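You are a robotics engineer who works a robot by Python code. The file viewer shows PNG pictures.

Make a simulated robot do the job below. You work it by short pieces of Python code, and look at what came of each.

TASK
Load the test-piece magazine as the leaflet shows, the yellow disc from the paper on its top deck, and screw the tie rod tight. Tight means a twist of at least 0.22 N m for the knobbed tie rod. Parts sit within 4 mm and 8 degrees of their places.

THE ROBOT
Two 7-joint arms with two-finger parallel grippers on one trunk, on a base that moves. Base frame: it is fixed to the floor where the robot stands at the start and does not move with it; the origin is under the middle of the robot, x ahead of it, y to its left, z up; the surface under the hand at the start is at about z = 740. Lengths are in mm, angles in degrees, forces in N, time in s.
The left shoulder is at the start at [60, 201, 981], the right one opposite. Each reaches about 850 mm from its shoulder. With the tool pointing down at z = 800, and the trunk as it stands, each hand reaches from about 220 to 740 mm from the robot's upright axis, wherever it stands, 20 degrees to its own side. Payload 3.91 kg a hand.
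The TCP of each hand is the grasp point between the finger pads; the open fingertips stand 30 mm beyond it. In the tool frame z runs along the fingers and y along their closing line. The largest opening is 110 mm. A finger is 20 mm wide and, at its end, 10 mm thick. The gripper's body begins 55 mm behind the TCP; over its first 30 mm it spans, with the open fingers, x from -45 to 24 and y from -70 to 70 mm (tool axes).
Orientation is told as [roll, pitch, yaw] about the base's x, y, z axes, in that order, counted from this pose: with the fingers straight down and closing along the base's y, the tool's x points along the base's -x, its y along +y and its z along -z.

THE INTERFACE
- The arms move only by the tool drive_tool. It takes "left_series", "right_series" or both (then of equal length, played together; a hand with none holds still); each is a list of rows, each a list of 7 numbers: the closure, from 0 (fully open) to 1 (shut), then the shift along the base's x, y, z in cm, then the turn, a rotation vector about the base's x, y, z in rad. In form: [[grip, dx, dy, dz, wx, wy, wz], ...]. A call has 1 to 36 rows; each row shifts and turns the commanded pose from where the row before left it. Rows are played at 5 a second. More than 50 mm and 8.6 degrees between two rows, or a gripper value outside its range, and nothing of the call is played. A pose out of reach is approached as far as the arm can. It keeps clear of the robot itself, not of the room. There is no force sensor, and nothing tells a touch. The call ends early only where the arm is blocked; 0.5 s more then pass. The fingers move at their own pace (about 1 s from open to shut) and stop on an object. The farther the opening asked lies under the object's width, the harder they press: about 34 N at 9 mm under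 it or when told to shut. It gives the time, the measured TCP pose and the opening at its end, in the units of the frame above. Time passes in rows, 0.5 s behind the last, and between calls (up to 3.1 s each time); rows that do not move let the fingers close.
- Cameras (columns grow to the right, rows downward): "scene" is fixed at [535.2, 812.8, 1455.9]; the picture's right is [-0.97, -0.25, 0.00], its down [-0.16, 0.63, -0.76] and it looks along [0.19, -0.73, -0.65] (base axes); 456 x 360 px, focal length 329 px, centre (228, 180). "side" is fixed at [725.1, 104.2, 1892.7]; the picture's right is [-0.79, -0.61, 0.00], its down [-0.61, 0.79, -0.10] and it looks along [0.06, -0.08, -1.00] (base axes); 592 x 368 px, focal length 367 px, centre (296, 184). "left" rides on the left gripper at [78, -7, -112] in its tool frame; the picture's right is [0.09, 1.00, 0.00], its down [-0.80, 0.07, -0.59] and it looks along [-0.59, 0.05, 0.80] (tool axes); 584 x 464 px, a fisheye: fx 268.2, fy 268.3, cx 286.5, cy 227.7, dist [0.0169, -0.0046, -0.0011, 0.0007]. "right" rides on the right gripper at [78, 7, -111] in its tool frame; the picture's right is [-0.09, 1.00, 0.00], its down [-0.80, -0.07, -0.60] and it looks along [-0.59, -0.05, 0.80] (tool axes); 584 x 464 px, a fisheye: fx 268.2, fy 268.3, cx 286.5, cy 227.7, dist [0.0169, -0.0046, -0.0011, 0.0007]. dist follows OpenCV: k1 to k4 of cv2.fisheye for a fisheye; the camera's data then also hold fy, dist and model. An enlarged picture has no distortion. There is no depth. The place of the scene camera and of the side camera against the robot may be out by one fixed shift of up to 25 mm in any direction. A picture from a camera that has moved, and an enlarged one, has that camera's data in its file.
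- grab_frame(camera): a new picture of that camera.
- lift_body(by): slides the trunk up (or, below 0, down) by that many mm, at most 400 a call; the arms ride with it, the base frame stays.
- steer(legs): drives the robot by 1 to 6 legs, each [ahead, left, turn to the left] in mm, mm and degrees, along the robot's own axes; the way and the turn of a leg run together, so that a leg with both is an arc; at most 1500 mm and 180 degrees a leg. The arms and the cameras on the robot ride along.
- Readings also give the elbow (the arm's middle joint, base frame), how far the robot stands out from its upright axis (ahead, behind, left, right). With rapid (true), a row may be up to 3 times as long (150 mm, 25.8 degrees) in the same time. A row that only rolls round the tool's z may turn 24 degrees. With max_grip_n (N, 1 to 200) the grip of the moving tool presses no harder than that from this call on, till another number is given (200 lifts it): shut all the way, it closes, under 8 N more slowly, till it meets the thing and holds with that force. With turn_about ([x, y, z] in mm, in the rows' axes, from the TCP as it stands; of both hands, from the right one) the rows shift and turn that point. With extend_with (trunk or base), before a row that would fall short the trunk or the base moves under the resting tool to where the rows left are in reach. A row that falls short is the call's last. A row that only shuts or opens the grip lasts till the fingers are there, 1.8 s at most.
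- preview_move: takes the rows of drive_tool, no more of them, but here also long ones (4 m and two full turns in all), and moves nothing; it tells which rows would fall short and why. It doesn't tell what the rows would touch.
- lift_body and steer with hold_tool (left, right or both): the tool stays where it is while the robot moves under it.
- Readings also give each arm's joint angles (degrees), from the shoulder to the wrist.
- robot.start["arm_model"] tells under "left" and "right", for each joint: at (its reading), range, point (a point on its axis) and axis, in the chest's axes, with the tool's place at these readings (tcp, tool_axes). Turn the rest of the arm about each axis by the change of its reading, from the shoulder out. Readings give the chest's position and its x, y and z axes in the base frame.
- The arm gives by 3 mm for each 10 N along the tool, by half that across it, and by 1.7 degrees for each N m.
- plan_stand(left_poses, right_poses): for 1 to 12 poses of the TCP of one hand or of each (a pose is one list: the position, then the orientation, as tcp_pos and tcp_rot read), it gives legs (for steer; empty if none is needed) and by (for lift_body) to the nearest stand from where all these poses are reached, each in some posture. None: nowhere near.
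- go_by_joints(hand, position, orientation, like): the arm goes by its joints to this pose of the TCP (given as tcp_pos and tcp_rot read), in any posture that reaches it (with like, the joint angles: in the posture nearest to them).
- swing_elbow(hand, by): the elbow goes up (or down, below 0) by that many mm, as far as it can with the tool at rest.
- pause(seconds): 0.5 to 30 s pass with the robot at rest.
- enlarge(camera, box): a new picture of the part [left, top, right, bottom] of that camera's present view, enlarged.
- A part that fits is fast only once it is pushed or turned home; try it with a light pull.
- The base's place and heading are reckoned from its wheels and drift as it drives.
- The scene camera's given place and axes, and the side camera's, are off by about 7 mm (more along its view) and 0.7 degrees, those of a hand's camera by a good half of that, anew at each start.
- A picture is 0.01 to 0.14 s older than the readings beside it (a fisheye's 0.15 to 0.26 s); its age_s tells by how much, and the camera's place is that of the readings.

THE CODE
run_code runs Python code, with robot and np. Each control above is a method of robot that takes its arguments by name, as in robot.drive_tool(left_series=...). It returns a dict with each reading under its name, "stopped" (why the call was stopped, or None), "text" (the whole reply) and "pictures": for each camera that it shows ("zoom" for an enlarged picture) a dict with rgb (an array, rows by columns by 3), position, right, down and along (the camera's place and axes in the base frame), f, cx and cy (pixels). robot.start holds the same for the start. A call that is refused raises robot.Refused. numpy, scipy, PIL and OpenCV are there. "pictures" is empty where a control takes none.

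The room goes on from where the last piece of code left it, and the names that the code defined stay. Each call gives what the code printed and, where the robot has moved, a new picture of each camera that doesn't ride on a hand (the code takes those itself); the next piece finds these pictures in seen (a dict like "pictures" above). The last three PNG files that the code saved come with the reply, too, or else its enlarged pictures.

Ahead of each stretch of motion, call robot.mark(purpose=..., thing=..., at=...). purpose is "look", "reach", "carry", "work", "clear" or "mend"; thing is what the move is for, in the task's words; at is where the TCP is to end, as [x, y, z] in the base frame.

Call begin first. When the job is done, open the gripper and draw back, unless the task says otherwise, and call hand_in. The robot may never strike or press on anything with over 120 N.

Request:
begin()

```text
The code runs in /workdir/runs/start0.
time: 0.0
left_tcp_pos: [420.4, 151.2, 1025.6]
left_tcp_rot: [-0.1, 0.0, 0.0]
left_finger_gap: 109.8
left_joint angles: [-22.3, 15.2, -2.4, 95.0, -18.6, 77.5, 25.3]
left_elbow: [141.2, 282.9, 1297.9]
right_tcp_pos: [400.0, -194.7, 1002.3]
right_tcp_rot: [0.0, 0.2, 0.0]
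right_finger_gap: 110.2
right_joint angles: [-9.1, 10.6, 5.5, 102.4, -21.3, 73.4, 21.8]
right_elbow: [120.2, -307.2, 1297.5]
trunk travel left (down, up): [-425.0, 165.0]
robot x, y, heading: [-1.8, -2.9, -0.1]
stands out: [469.0, 287.0, 352.0, 376.0]
chest position: [1.3, 0.1, 980.5]
chest axes: [[1.0, 0.0, -0.0015], [0.0, 1.0, 0.0001], [0.0015, -0.0001, 1.0]]
at 0 s; pictures: scene, side
```

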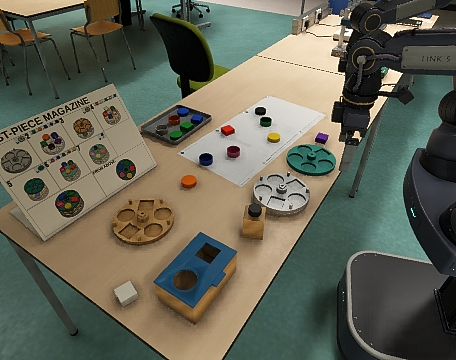

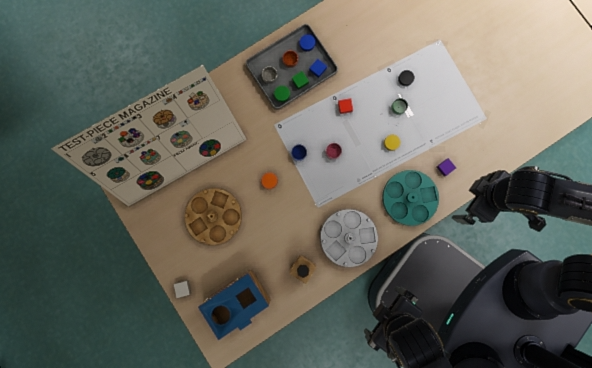

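```python
from PIL import Image
import cv2
print(robot.start.keys())
def save(p,name,scale=1):
    im=Image.fromarray(np.asarray(p['rgb']).astype(np.uint8))
    if scale!=1: im=im.resize((int(im.width*scale),int(im.height*scale)),Image.LANCZOS)
    im.save(name)
def enl(cam,box,name=None,scale=1):
    r=robot.enlarge(camera=cam,box=box)
    p=r['pictures']['zoom']
    if name: save(p,name,scale)
    return p
p=enl('scene',[0,80,165,245],'a.png')
print({k:(v if k!='rgb' else v.shape) for k,v in p.items()})
p=enl('side',[45,55,255,215],'b.png')
print({k:(v if k!='rgb' else v.shape) for k,v in p.items()})
print(robot.start['arm_model'])
for k,v in robot.start['pictures'].items(): print(k,{a:(b if a!='rgb' else b.shape) for a,b in v.items()})
```

```text
dict_keys(['stopped', 'text', 'time', 'left_tcp_pos', 'left_tcp_rot', 'left_finger_gap', 'left_joint angles', 'left_elbow', 'right_tcp_pos', 'right_tcp_rot', 'right_finger_gap', 'right_joint angles', 'right_elbow', 'trunk travel left (down, up)', 'robot x, y, heading', 'stands out', 'chest position', 'chest axes', 'pictures', 'arm_model'])
{'position': array([ 535.2,  812.8, 1455.9]), 'right': array([-0.9687, -0.2481,  0.    ]), 'down': array([-0.1621,  0.6328, -0.7572]), 'along': array([ 0.1879, -0.7335, -0.6532]), 'f': 718.6, 'cx': 497.5, 'cy': 218.2, 'age_s': 0.084, 'rgb': (360, 456, 3)}
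{'position': array([ 725.1,  104.2, 1892.7]), 'right': array([-0.7918, -0.6108,  0.    ]), 'down': array([-0.6078,  0.7879, -0.099 ]), 'along': array([ 0.0605, -0.0784, -0.9951]), 'f': 843.1, 'cx': 631.8, 'cy': 296.7, 'age_s': 0.068, 'rgb': (368, 592, 3)}
{'left': {'at': [-22.33, 15.21, -2.36, 95.03, -18.63, 77.48, 25.28], 'range': [[-129.0, 129.0], [-84.0, 118.0], [-147.0, 147.0], [2.0, 152.0], [-164.0, 164.0], [-115.0, 115.0], [-172.0, 172.0]], 'point': [[58.8, 146.3, -150.9], [58.5, 201.5, 0.3], [83.0, 225.6, 95.7], [140.1, 281.8, 318.3], [228.3, 240.1, 297.0], [415.6, 151.5, 251.5], [415.8, 151.5, 181.5]], 'axis': [[-0.0014, 0.343, 0.9393], [0.3804, 0.8689, -0.3167], [-0.2413, -0.2374, -0.941], [0.3433, 0.886, -0.3116], [-0.8831, 0.4175, 0.2142], [0.4275, 0.904, 0.0004], [-0.0026, 0.0007, 1.0]], 'slides': [False, False, False, False, False, False, False], 'tcp': [416.2, 151.4, 46.5], 'tool_axes': [[-1.0, 0.0005, -0.0026], [0.0005, 1.0, -0.0007], [0.0026, -0.0007, -1.0]]}, 'right': {'at': [-9.06, 10.57, 5.5, 102.44, -21.32, 73.4, 21.81], 'range': [[-129.0, 129.0], [-84.0, 118.0], [-147.0, 147.0], [2.0, 152.0], [-164.0, 164.0], [-115.0, 115.0], [-172.0, 172.0]], 'point': [[58.8, -146.1, -150.9], [58.5, -201.3, 0.3], [76.8, -232.7, 95.0], [119.3, -306.0, 315.9], [208.2, -270.5, 287.6], [397.1, -194.9, 227.3], [397.2, -194.9, 157.3]], 'axis': [[0.0014, 0.3428, -0.9394], [-0.158, 0.9277, 0.3383], [0.1798, -0.3098, 0.9337], [-0.2504, 0.9034, 0.348], [0.8903, 0.3561, -0.2839], [-0.3716, 0.9284, -0.0007], [0.0019, 0.0001, -1.0]], 'slides': [False, False, False, False, False, False, False], 'tcp': [397.5, -194.9, 22.3], 'tool_axes': [[-1.0, 0.0, -0.0019], [0.0, 1.0, 0.0001], [0.0019, 0.0001, -1.0]]}}
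scene {'position': array([ 535.2,  812.8, 1455.9]), 'right': array([-0.9687, -0.2481,  0.    ]), 'down': array([-0.1621,  0.6328, -0.7572]), 'along': array([ 0.1879, -0.7335, -0.6532]), 'f': 329.3, 'cx': 228.0, 'cy': 180.0, 'age_s': 0.084, 'rgb': (360, 456, 3)}
right {'position': array([ 322.8, -188. , 1113.3]), 'right': array([ 8.840e-02,  9.961e-01, -3.000e-04]), 'down': array([ 0.8017, -0.071 ,  0.5936]), 'along': array([ 0.5913, -0.0526, -0.8048]), 'f': 268.2, 'cx': 286.5, 'cy': 227.7, 'fy': 268.3, 'dist': array([ 0.0169, -0.0046, -0.0011,  0.0007]), 'model': 'fisheye', 'age_s': 0.221, 'rgb': (464, 584, 3)}
left {'position': array([ 341.6,  144.7, 1138.1]), 'right': array([-0.0871,  0.9962,  0.0012]), 'down': array([0.8018, 0.0694, 0.5936]), 'along': array([ 0.5913,  0.0526, -0.8048]), 'f': 268.2, 'cx': 286.5, 'cy': 227.7, 'fy': 268.3, 'dist': array([ 0.0169, -0.0046, -0.0011,  0.0007]), 'model': 'fisheye', 'age_s': 0.219, 'rgb': (464, 584, 3)}
side {'position': array([ 725.1,  104.2, 1892.7]), 'right': array([-0.7918, -0.6108,  0.    ]), 'down': array([-0.6078,  0.7879, -0.099 ]), 'along': array([ 0.0605, -0.0784, -0.9951]), 'f': 366.6, 'cx': 296.0, 'cy': 184.0, 'age_s': 0.068, 'rgb': (368, 592, 3)}
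at 0 s; pictures: a.png, b.png
```

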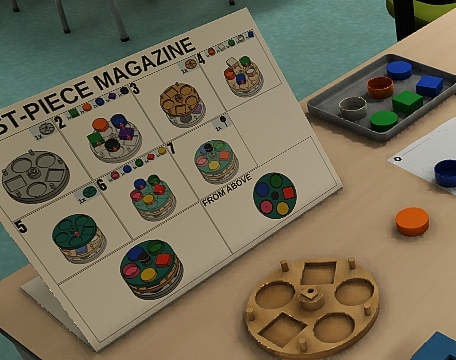

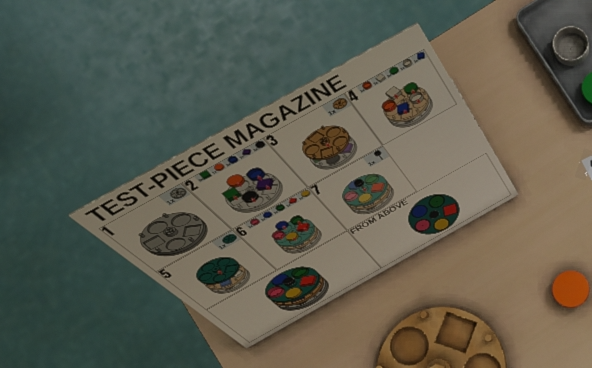

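```python
def mosaic(ps,name,cols=2,scale=1):
    ims=[np.asarray(p['rgb'] if isinstance(p,dict) else p).astype(np.uint8) for p in ps]
    h=max(i.shape[0] for i in ims); w=max(i.shape[1] for i in ims)
    rows=(len(ims)+cols-1)//cols
    M=np.zeros((rows*h,cols*w,3),np.uint8)
    for k,i in enumerate(ims): M[(k//cols)*h:(k//cols)*h+i.shape[0],(k%cols)*w:(k%cols)*w+i.shape[1]]=i
    im=Image.fromarray(M)
    if scale!=1: im=im.resize((int(im.width*scale),int(im.height*scale)),Image.LANCZOS)
    im.save(name)
def zc(cam,u,v,z=6):
    W,H={'scene':(456,360),'side':(592,368),'left':(584,464),'right':(584,464)}[cam]
    w=W/z/2;h=H/z/2
    u=min(max(u,w),W-w); v=min(max(v,h),H-h)
    return enl(cam,[u-w,v-h,u+w,v+h])
mosaic([zc('scene',35,148),zc('scene',90,118),zc('scene',55,185),zc('scene',115,160)],'a.png',2,1.8)
mosaic([zc('side',115,140),zc('side',180,108),zc('side',135,170),zc('side',195,145)],'b.png',2,1.6)
```

```text
at 0 s; pictures: a.png, b.png
```

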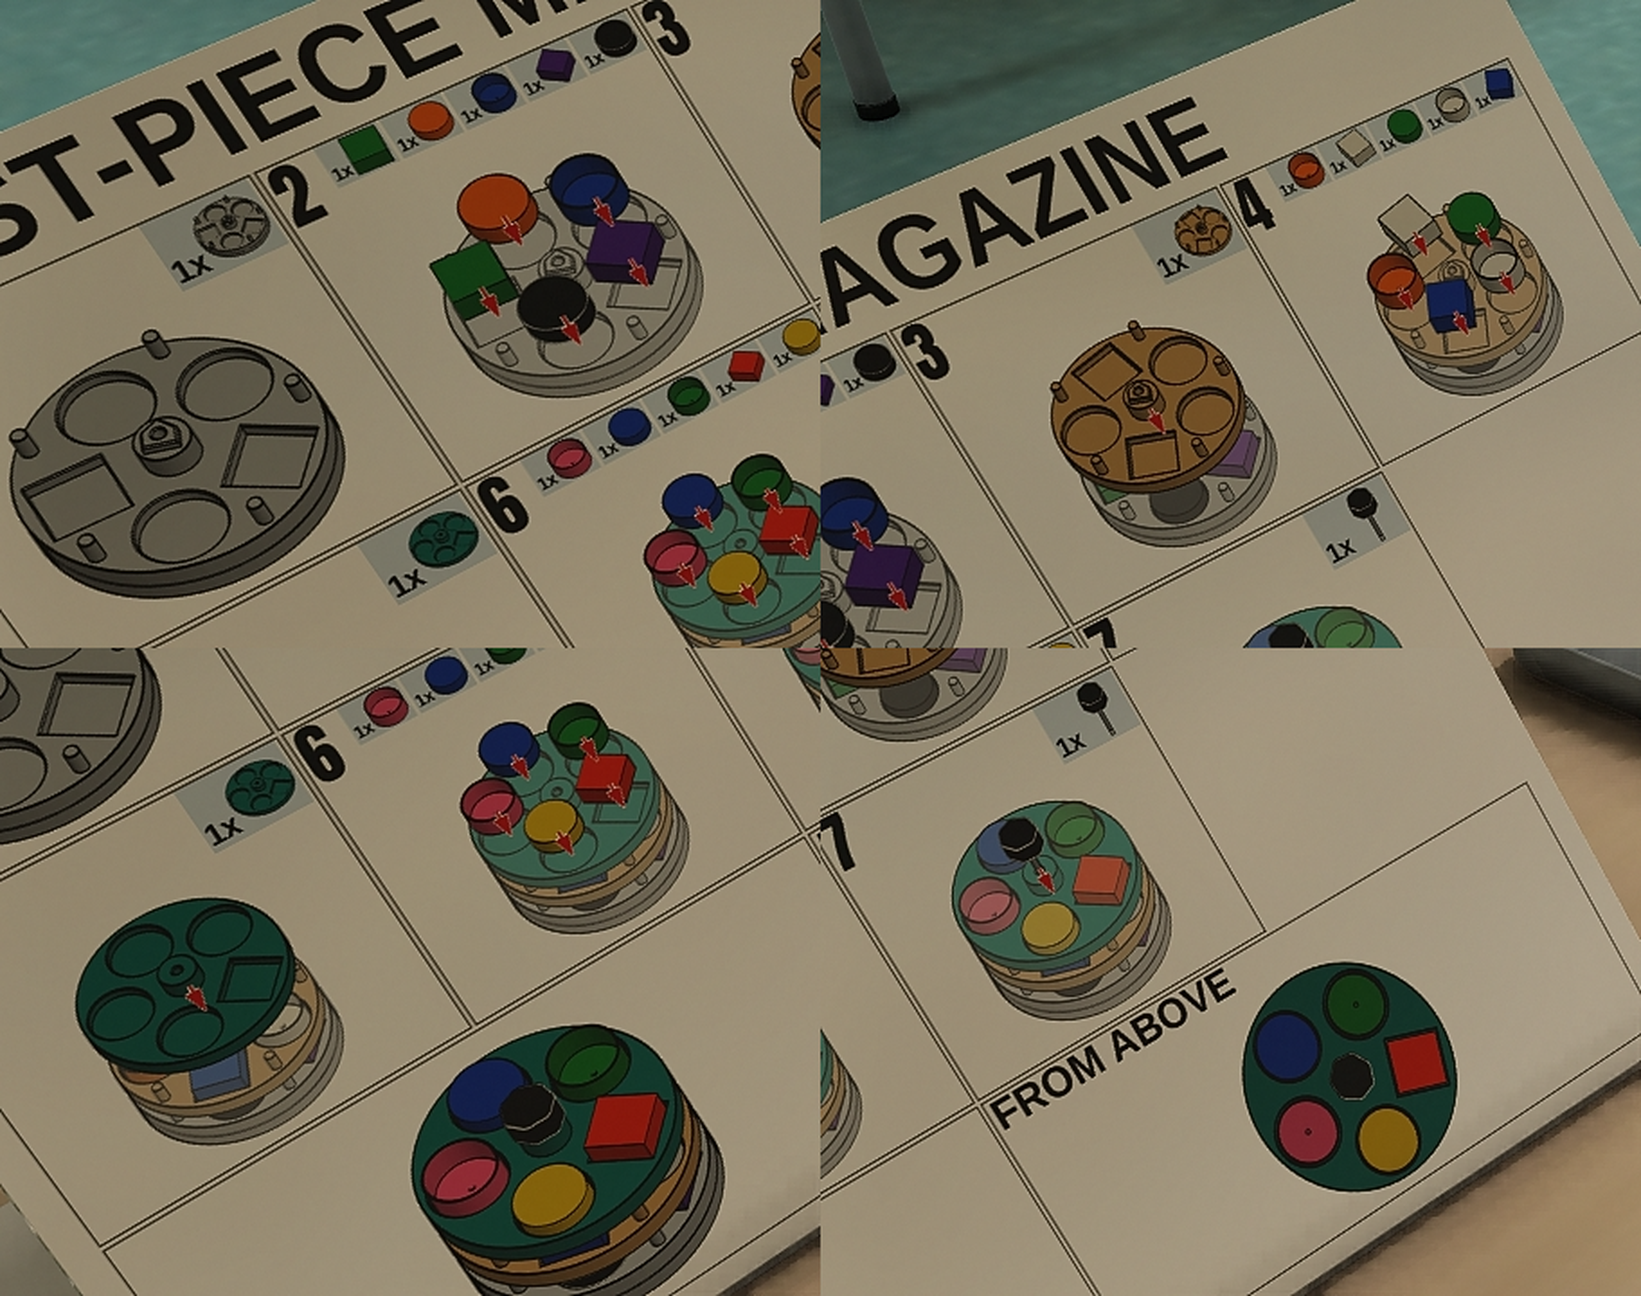

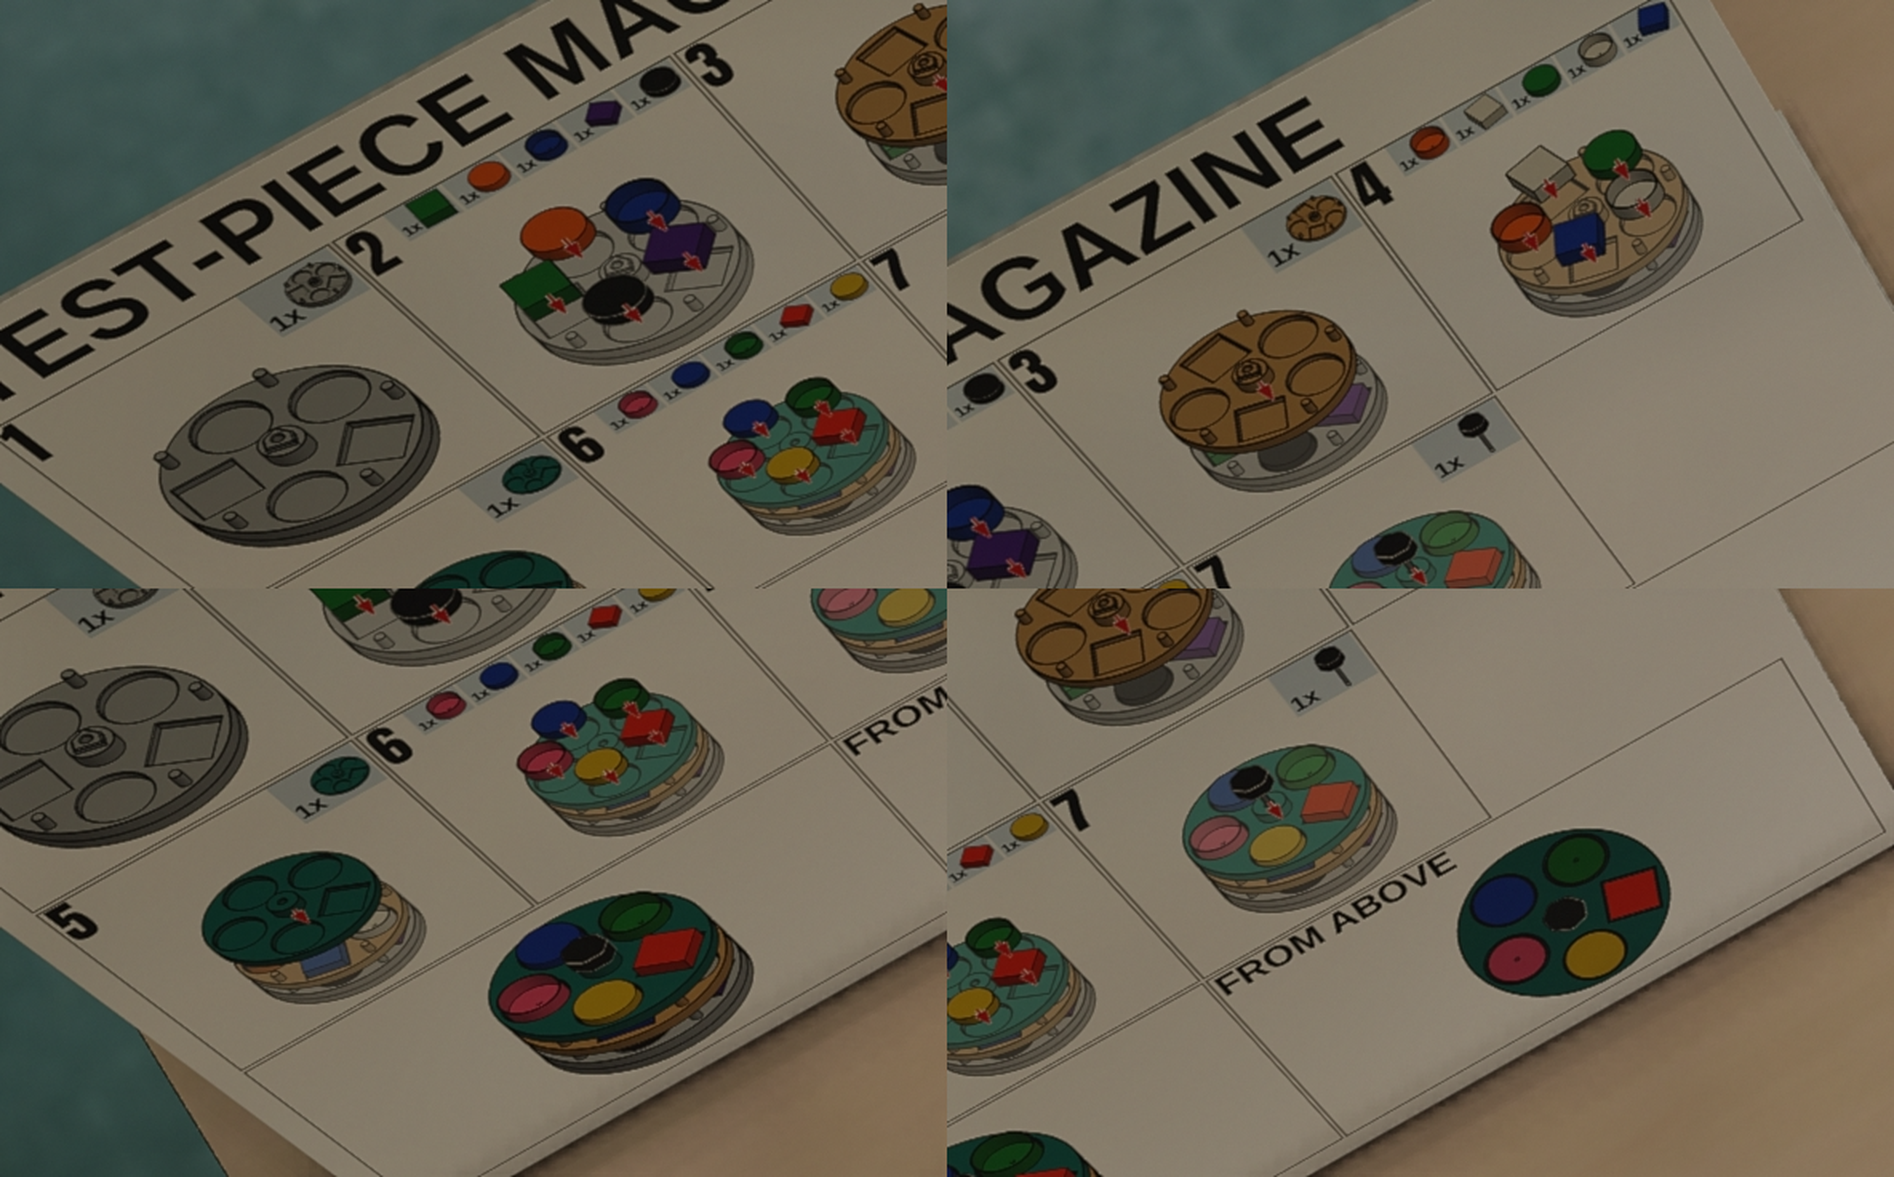

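```python
mosaic([zc('side',349,238,5.5),zc('side',213,216,5.5),zc('side',411,198,5.5),zc('side',302,270,6)],'a.png',2,1.6)
mosaic([zc('scene',281,194),zc('scene',143,222),zc('scene',311,158),zc('scene',254,220)],'b.png',2,1.8)
mosaic([zc('side',292,68,4),zc('side',380,110,3.5),zc('side',305,160,4),zc('side',220,300,4)],'c.png',2,1.6)
```

```text
at 0 s; pictures: a.png, b.png, c.png
```

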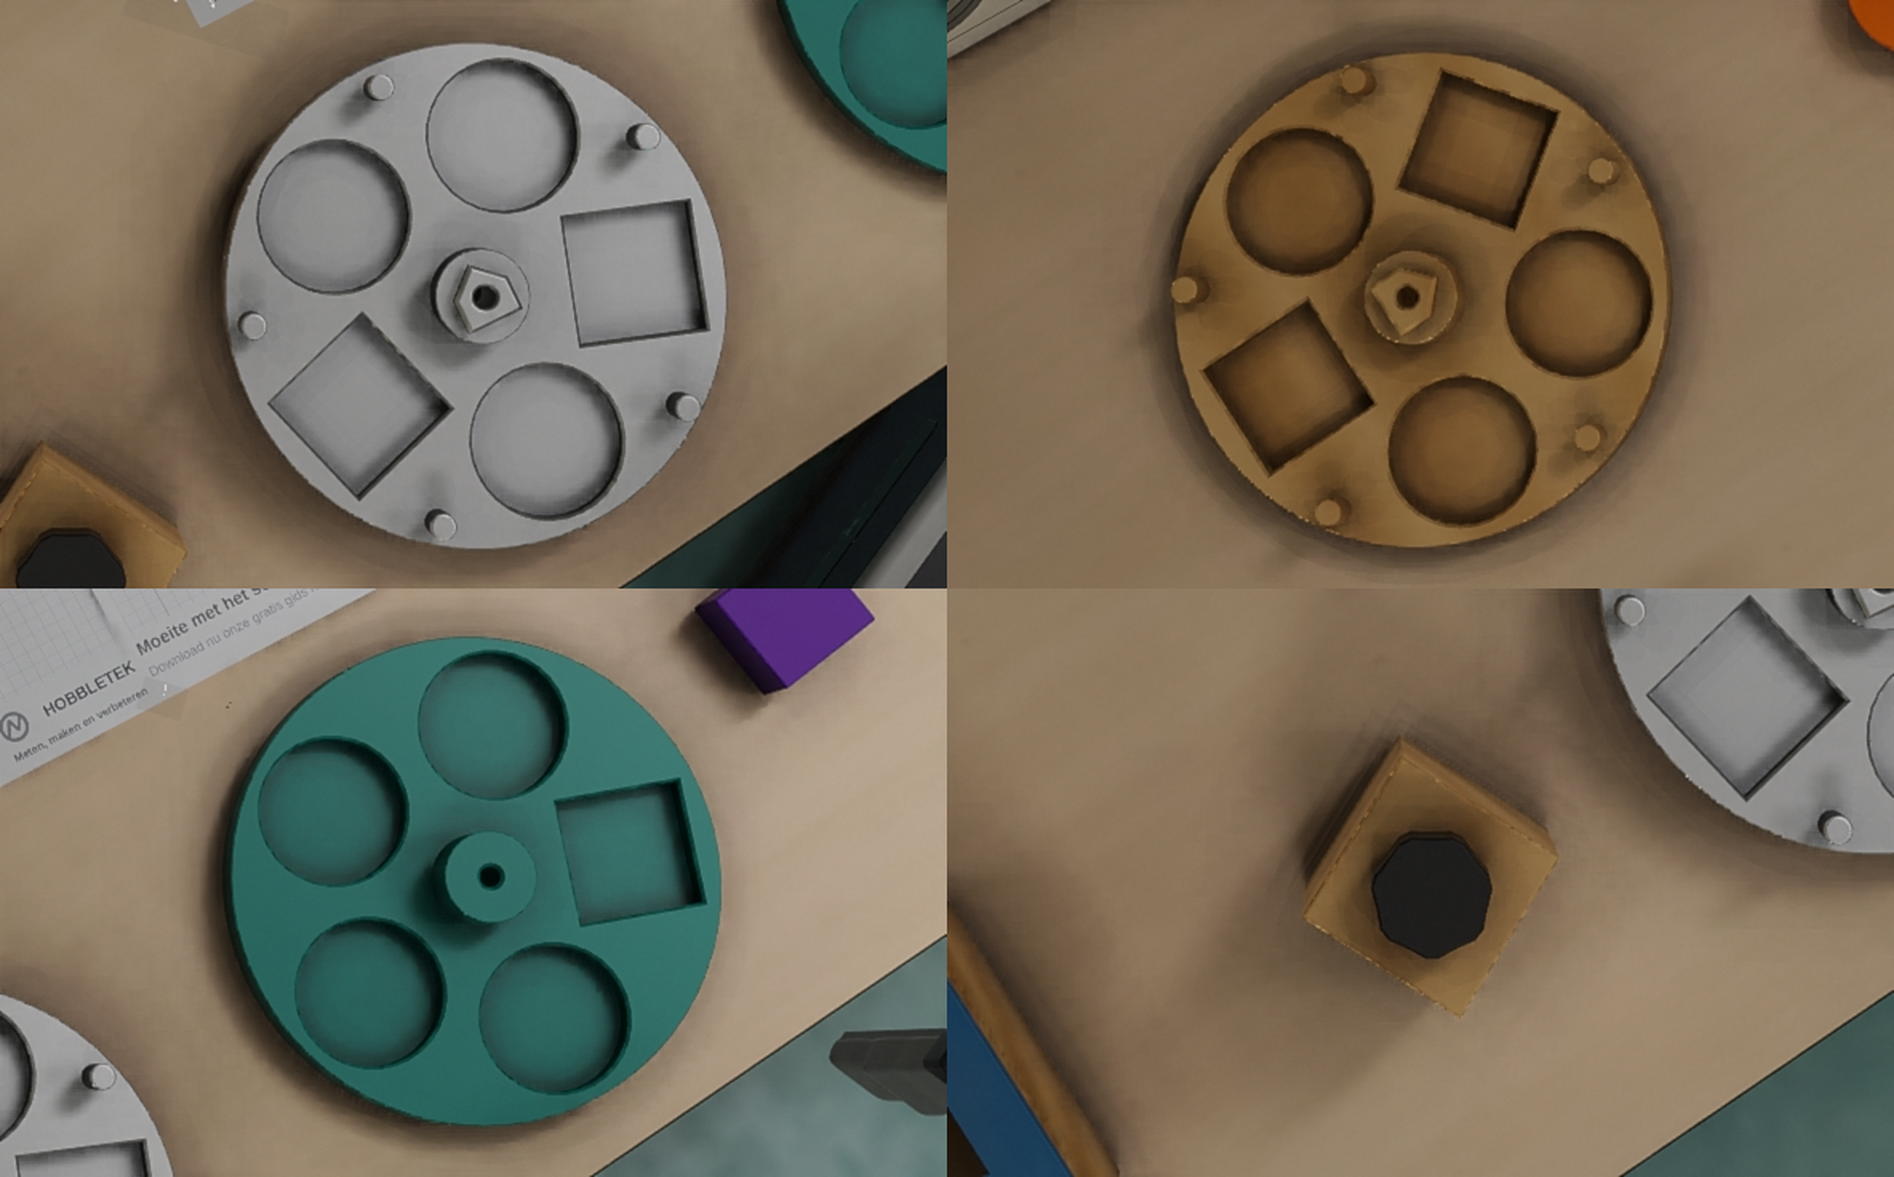

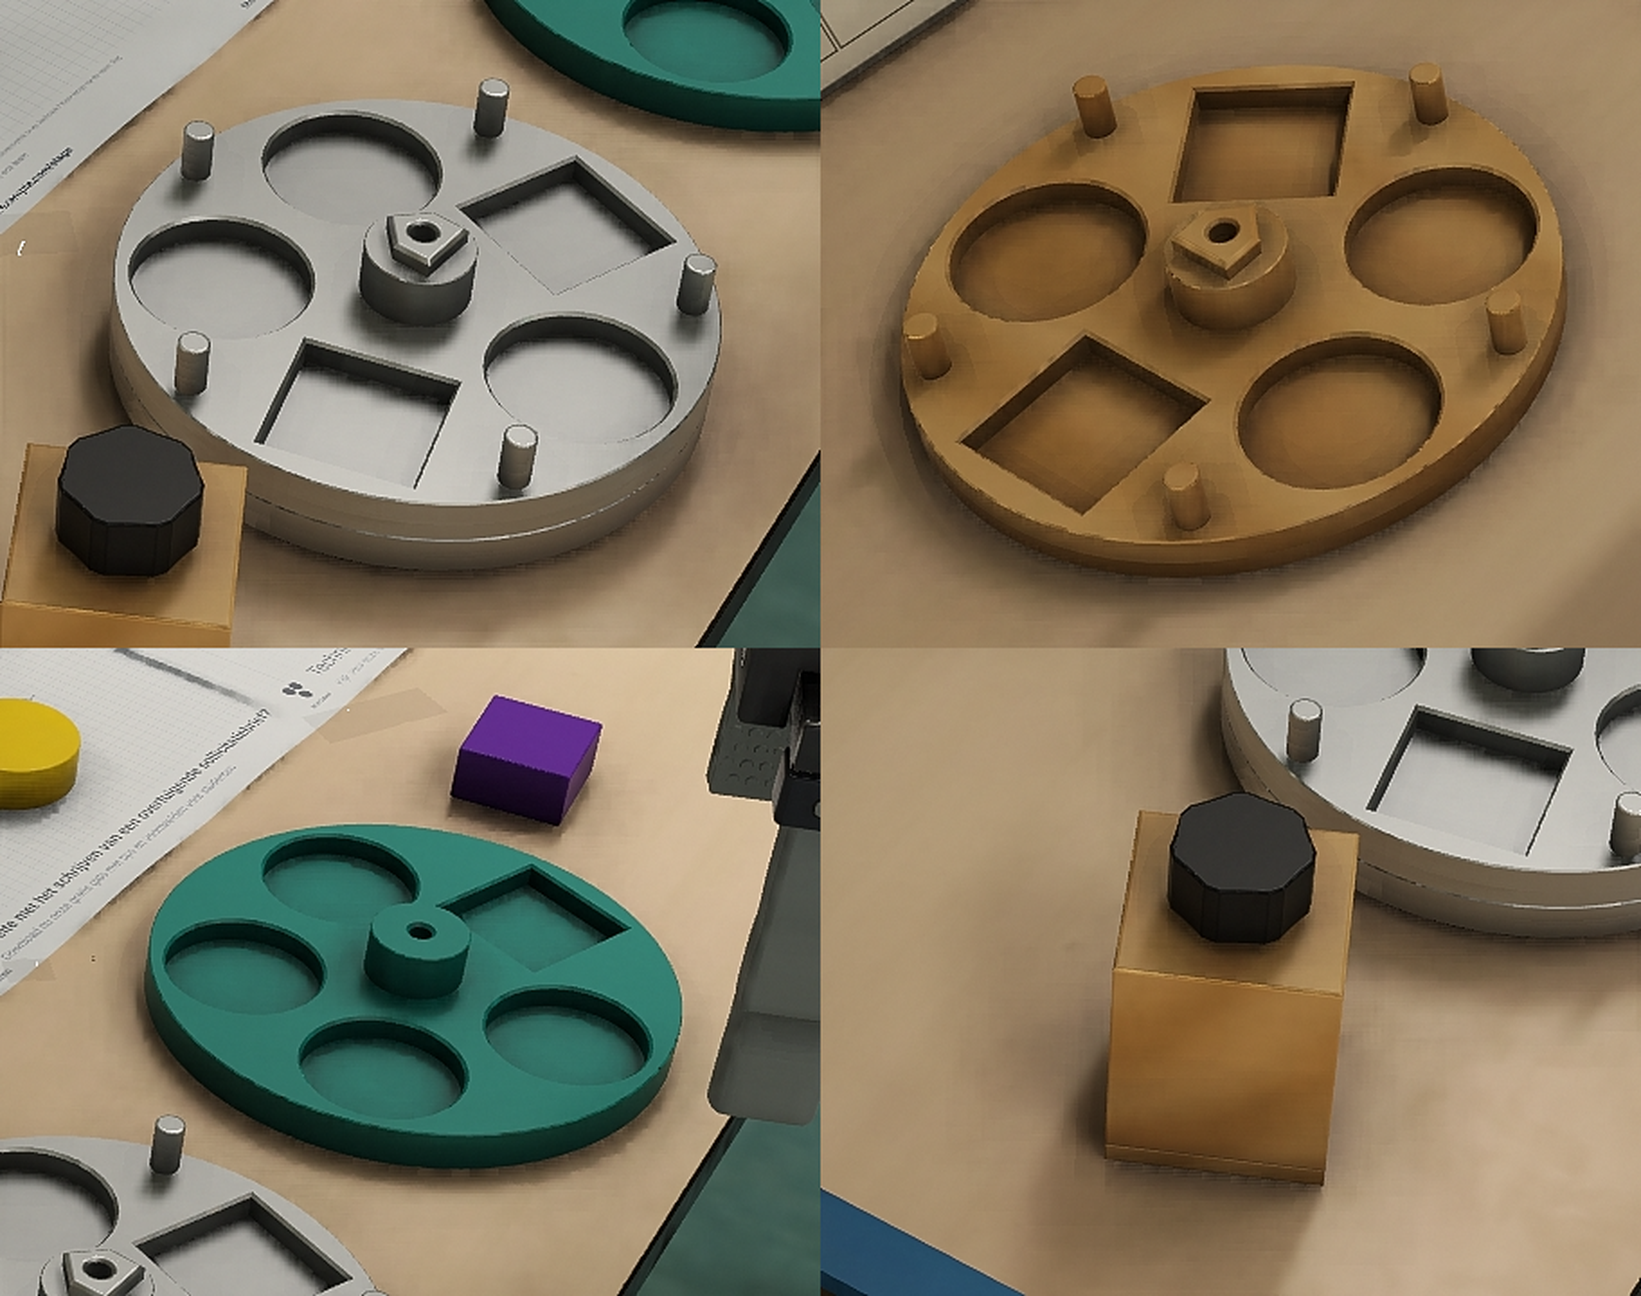

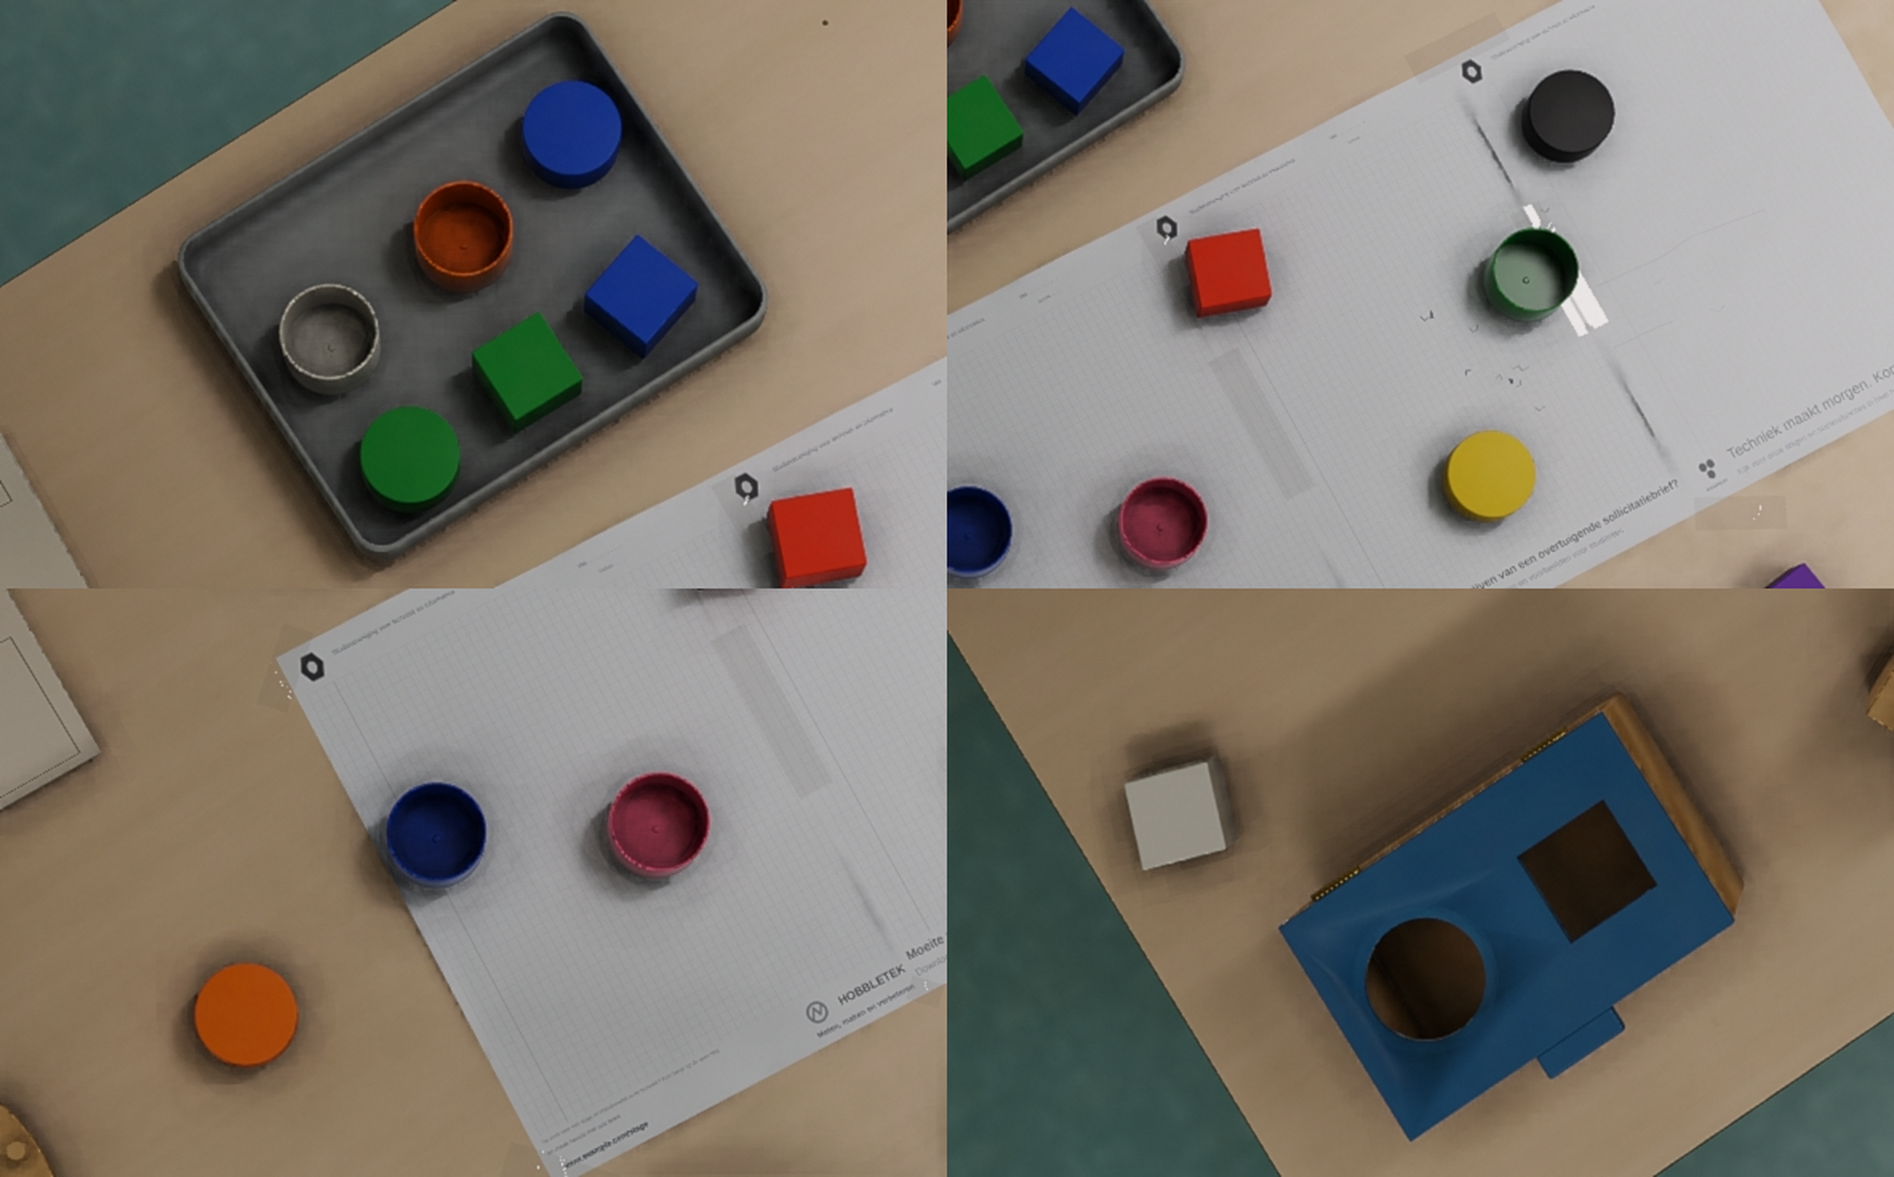

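```python
from scipy.spatial.transform import Rotation as Rot
from scipy.optimize import least_squares
S=robot.start['pictures']
def ray(p,u,v):
    x=(u-p['cx'])/p['f']; y=(v-p['cy'])/p.get('fy',p['f'])
    if p.get('model')=='fisheye':
        td=np.hypot(x,y); k=p['dist']; t=td
        for _ in range(10):
            t=td/(1+k[0]*t**2+k[1]*t**4+k[2]*t**6+k[3]*t**8)
        s=np.tan(t)/td if td>1e-9 else 1
        x*=s;y*=s
    d=x*np.array(p['right'])+y*np.array(p['down'])+np.array(p['along'])
    return np.array(p['position'],float),d/np.linalg.norm(d)
def onz(p,u,v,z):
    o,d=ray(p,u,v); return o+d*(z-o[2])/d[2]
def proj(p,X):
    X=np.atleast_2d(X)-np.array(p['position'])
    x=X@np.array(p['right']);y=X@np.array(p['down']);z=X@np.array(p['along'])
    if p.get('model')=='fisheye':
        r=np.hypot(x,y); t=np.arctan2(r,z);k=p['dist']
        td=t*(1+k[0]*t**2+k[1]*t**4+k[2]*t**6+k[3]*t**8)
        s=td/np.maximum(r,1e-9)
        return np.stack([p['cx']+p['f']*x*s,p['cy']+p.get('fy',p['f'])*y*s],-1)
    return np.stack([p['cx']+p['f']*x/z,p['cy']+p.get('fy',p['f'])*y/z],-1)
def tri(rays):
    A=np.zeros((3,3));b=np.zeros(3)
    for o,d in rays:
        M=np.eye(3)-np.outer(d,d);A+=M;b+=M@o
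    X=np.linalg.solve(A,b)
    return X,[np.linalg.norm((np.eye(3)-np.outer(d,d))@(X-o)) for o,d in rays]
np.set_printoptions(precision=1,suppress=True,linewidth=150)
L0=robot.grab_frame(camera='left')['pictures']['left']; R0=robot.grab_frame(camera='right')['pictures']['right']
save(L0,'a.png',2);save(R0,'b.png',2)
pts={'grey':(349,238),'wood':(213,216),'teal':(411,198),'rod':(302,270),'purple':(446,167),'yellow':(392,143),'gcup':(400,106),'black':(406,77),'red':(345,106),'pink':(333,151),'bcup':(299,152),'orange':(269,180),'white':(182,289),'wcup':(269,74),'ocup':(290,59),'bdisc':(307,42),'bcube':(317,68),'gcube':(301,79),'gdisc':(281,93)}
for k,(u,v) in pts.items(): print(k,onz(S['side'],u,v,760))
for uv in [(215,368),(100,190),(592,130),(420,238),(330,0)]: print(uv,onz(S['side'],*uv,740))
```

```text
grey [564.1  47.4 760. ]
wood [935.8 249.4 760. ]
teal [ 485.7 -167.9  760. ]
rod [619.4 211.5 760. ]
purple [ 456. -313.  760.]
yellow [ 634.3 -271.6  760. ]
gcup [ 684.6 -383.4  760. ]
black [ 725.5 -472.2  760. ]
red [ 822.8 -276.9  760. ]
pink [ 765.6 -138.1  760. ]
bcup [848.  -70.5 760. ]
orange [868.   56.3 760. ]
white [871.9 477.4 760. ]
wcup [1078.5 -212.4  760. ]
ocup [1055.8 -292.9  760. ]
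bdisc [1047.3 -371.6  760. ]
bcube [ 968.9 -322.1  760. ]
gcube [ 987.3 -261.8  760. ]
gdisc [1009.6 -186.4  760. ]
(215, 368) [648.3 602.9 740. ]
(100, 190) [1273.1  406.1  740. ]
(592, 130) [ 149.9 -704.2  740. ]
(420, 238) [386.2 -88.7 740. ]
(330, 0) [1081.3 -542.6  740. ]
at 0 s; pictures: a.png, b.png
```

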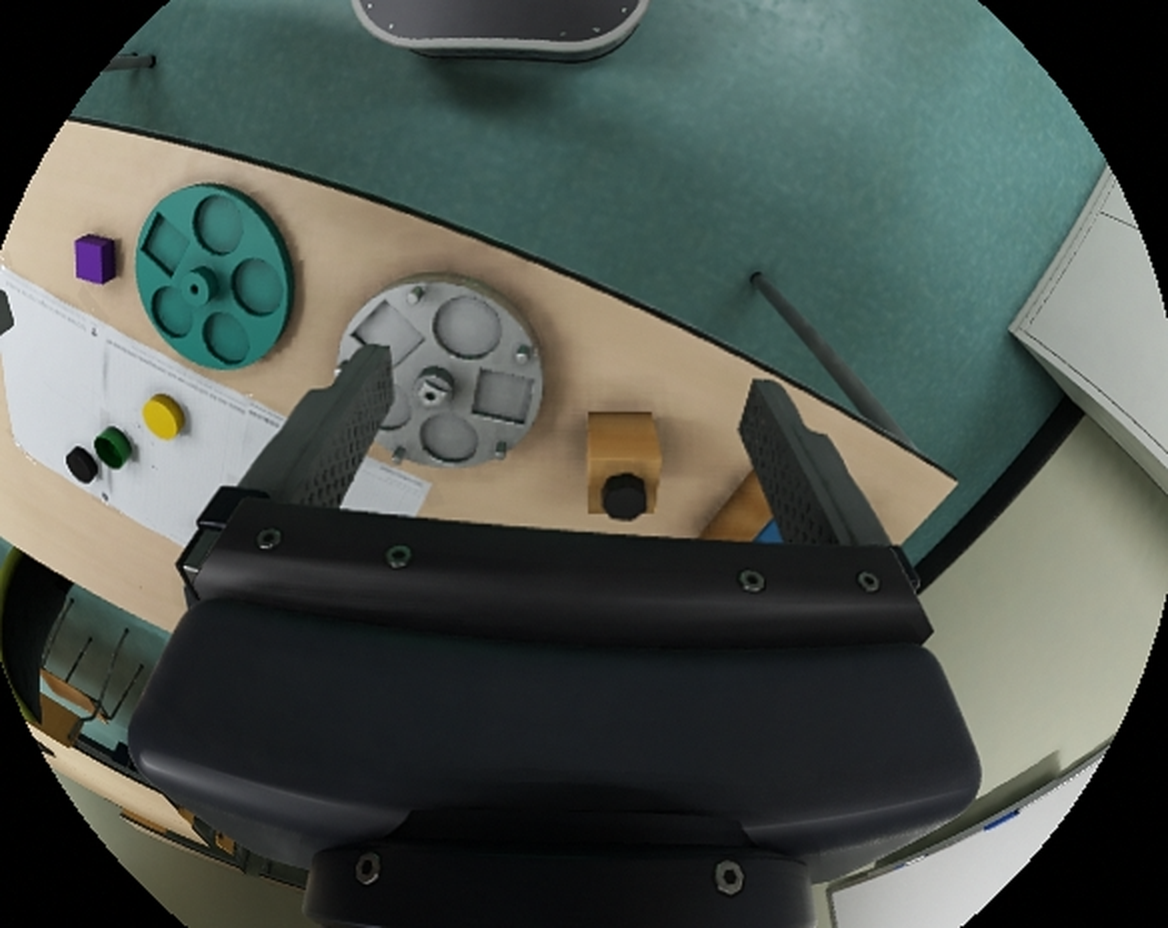

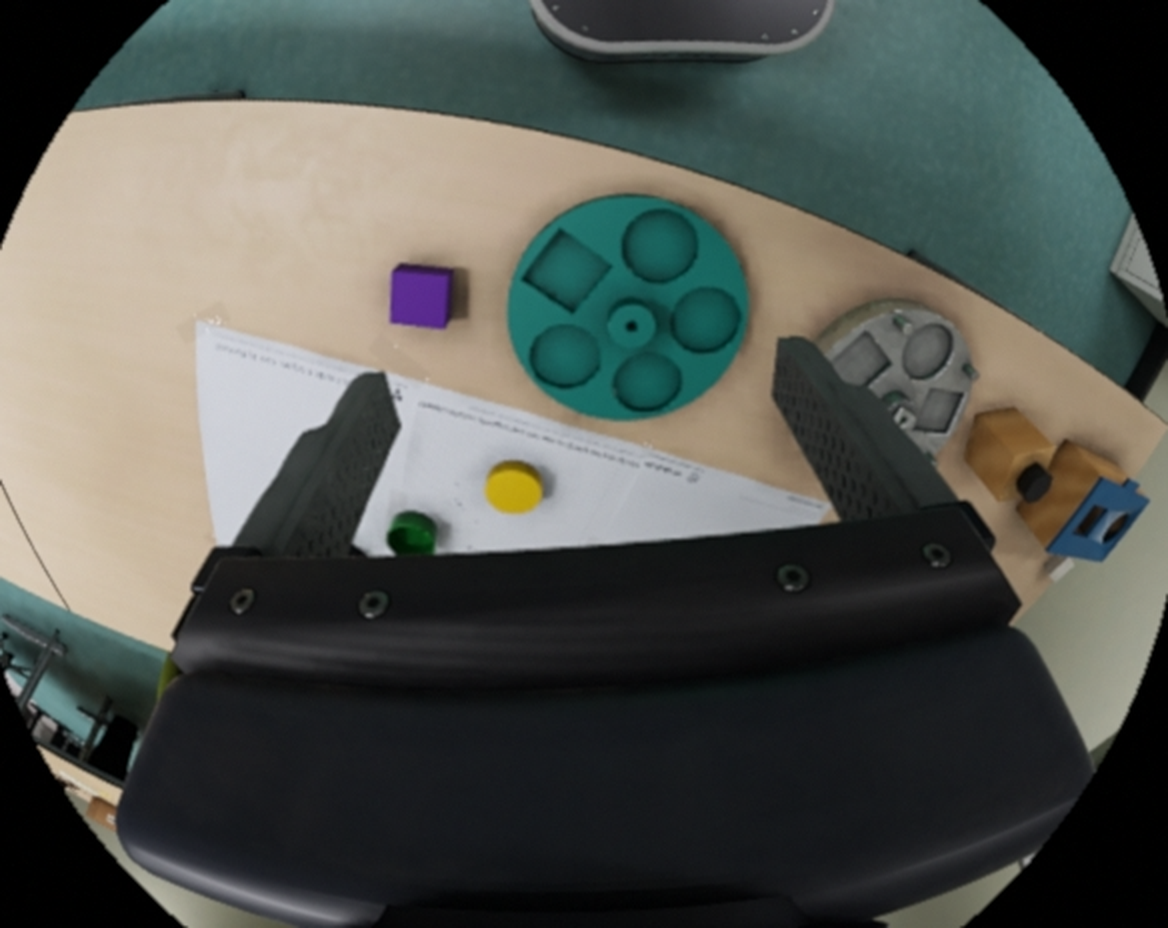

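```python
mosaic([enl('scene',[300,100,456,360]),enl('scene',[256,0,456,160]),enl('scene',[100,0,300,160]),enl('scene',[0,200,200,360])],'a.png',2,1.6)
save(enl('side',[350,150,592,368]),'b.png',2.2)
for nm,P in [('bdisc',[1047,-371,780]),('wcup',[1078,-212,780]),('gcube',[987,-262,780])]:
    for h in ['left','right']:
        try:
            r=robot.plan_stand(**{h+'_poses':[P+[0,0,-20]]})
            print(nm,h,r['text'])
        except Exception as e: print(nm,h,e)
```

```text
bdisc left legs: [[375.0, -300.0, 0.0], [0.0, 0.0, -30.0]]
by: 100.0
bdisc right legs: [[375.0, -75.0, 0.0], [0.0, 0.0, 30.0]]
by: 100.0
wcup left legs: [[375.0, -75.0, 0.0], [0.0, 0.0, -60.0]]
by: 100.0
wcup right legs: [[375.0, -75.0, 0.0], [0.0, 0.0, 30.0]]
by: 100.0
gcube left legs: [[375.0, -225.0, 0.0], [0.0, 0.0, -30.0]]
by: 100.0
gcube right legs: [[375.0, 0.0, 0.0], [0.0, 0.0, 15.0]]
by: 100.0
at 0 s; pictures: scene, side, a.png, b.png
```

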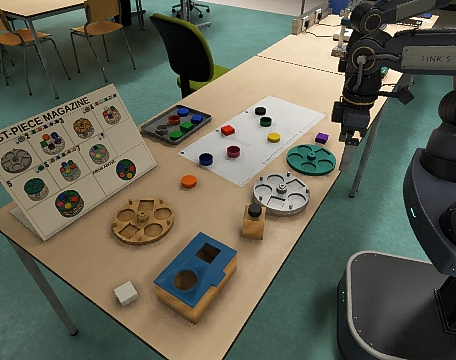

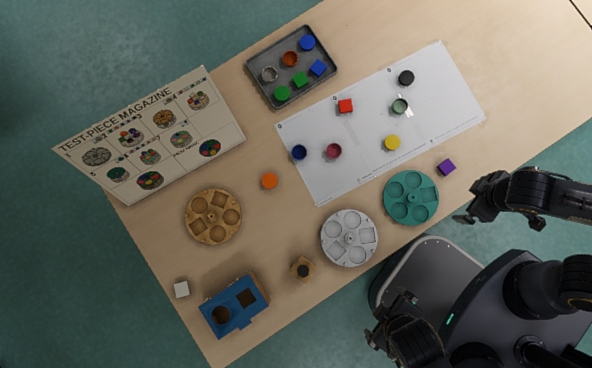

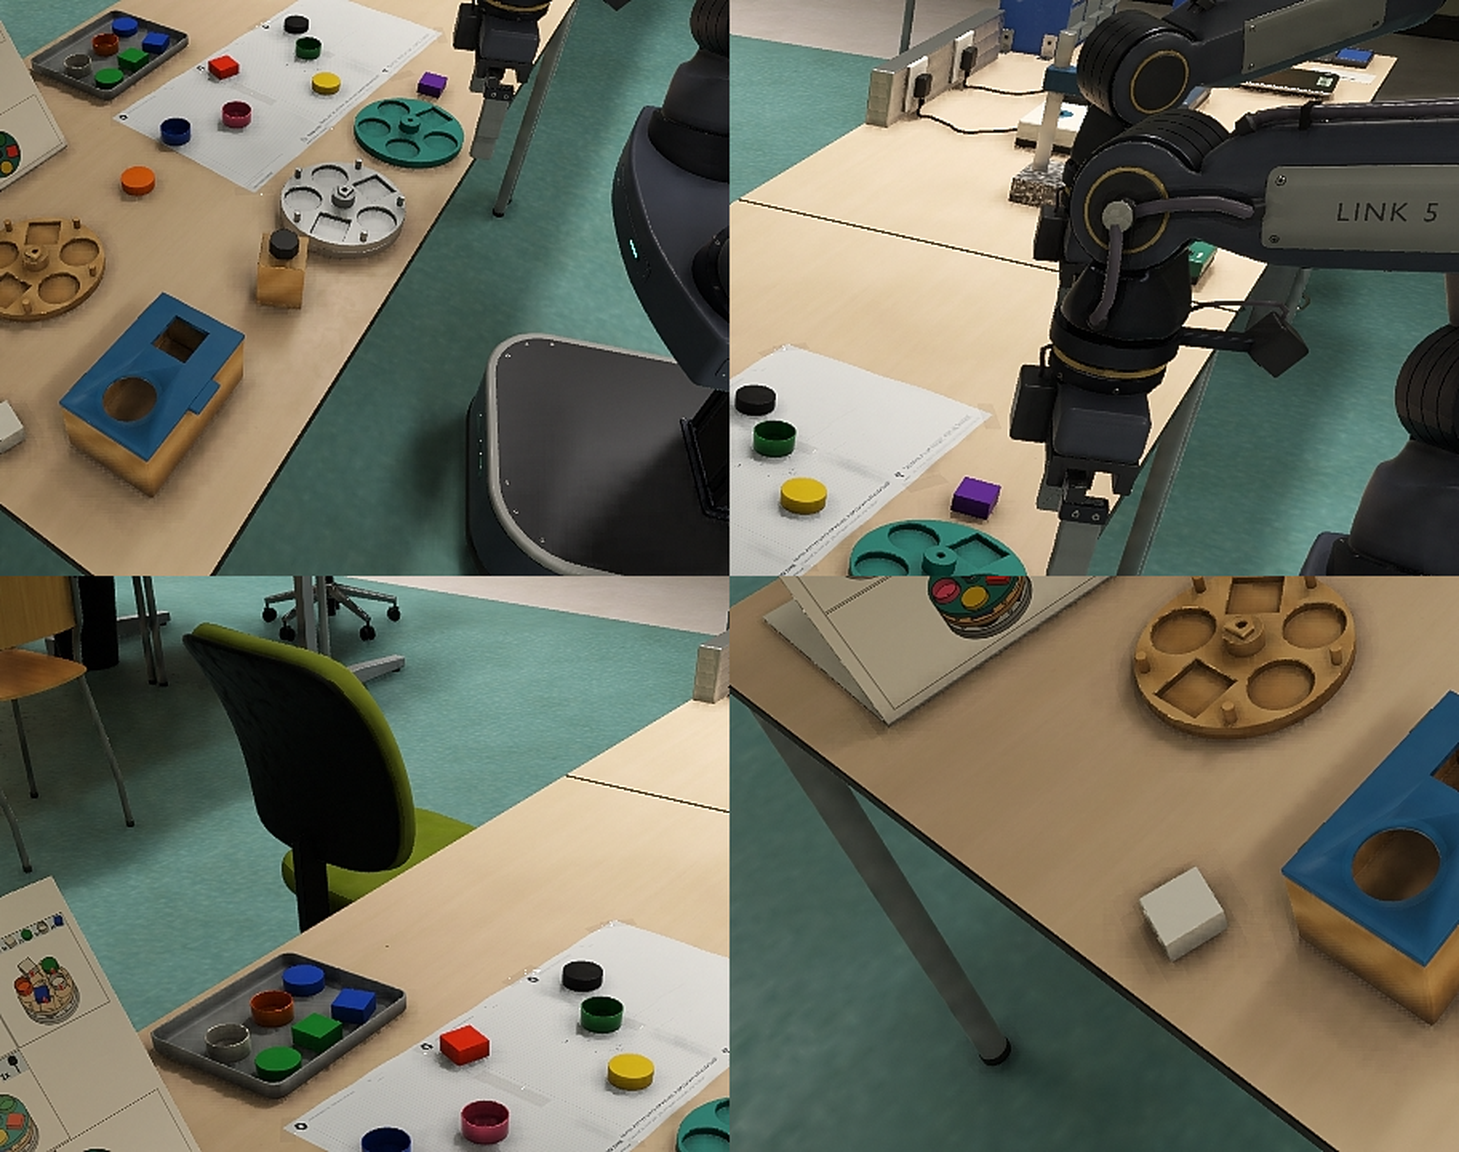

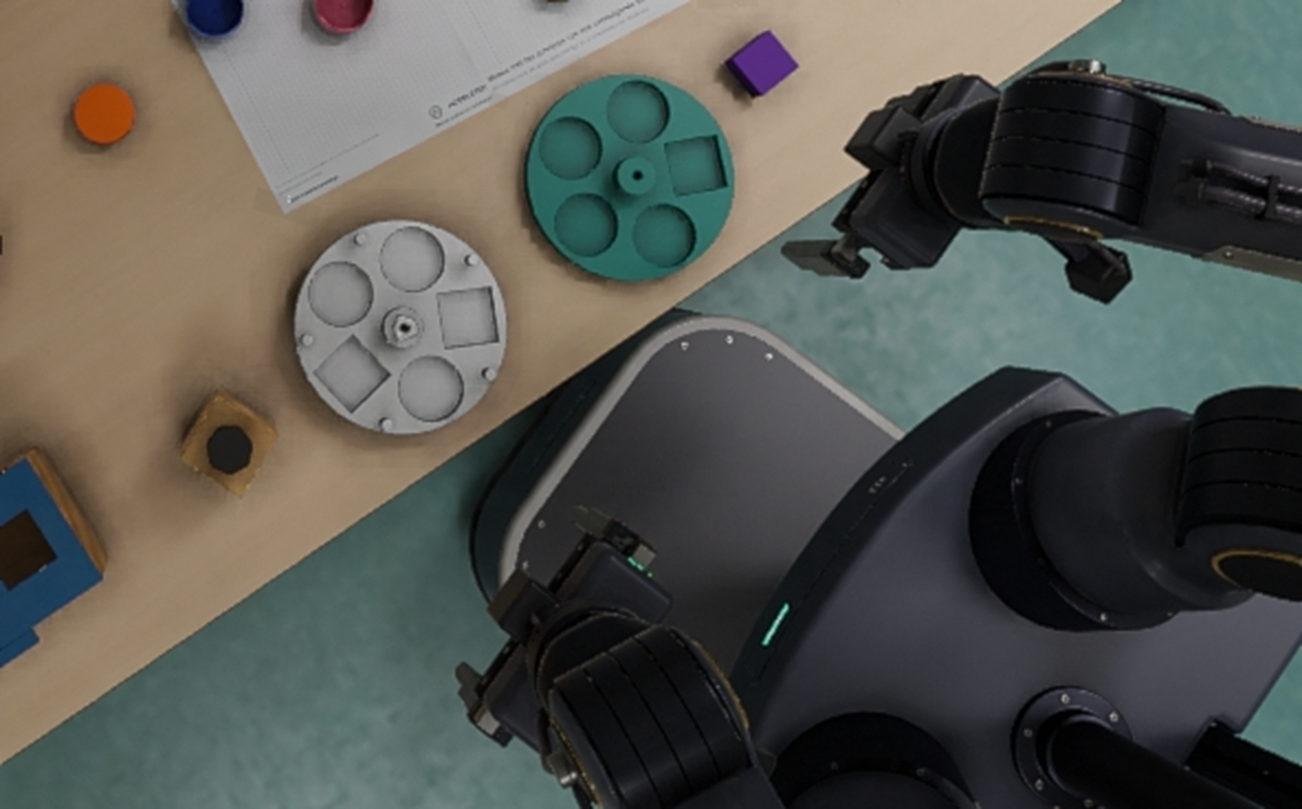

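```python
print(tri([ray(S['side'],450,320),ray(S['scene'],413,213)]))
pa=enl('scene',[356,110,456,310]); 
pb=enl('scene',[376,150,456,290]);
mosaic([pa,pb],'a.png',2,2)
for p in (pa,pb): print(p['f'],p['cx'],p['cy'])
im=Image.fromarray(S['scene']['rgb']).resize((456*3,360*3),Image.LANCZOS); im.save('b.png')
```

```text
(array([187.3,  58. , 776.3]), [np.float64(0.5409747428643049), np.float64(0.5409747428642359)])
592.8 45.6 126.0
846.9 -130.3 77.1
at 0 s; pictures: a.png, b.png
```

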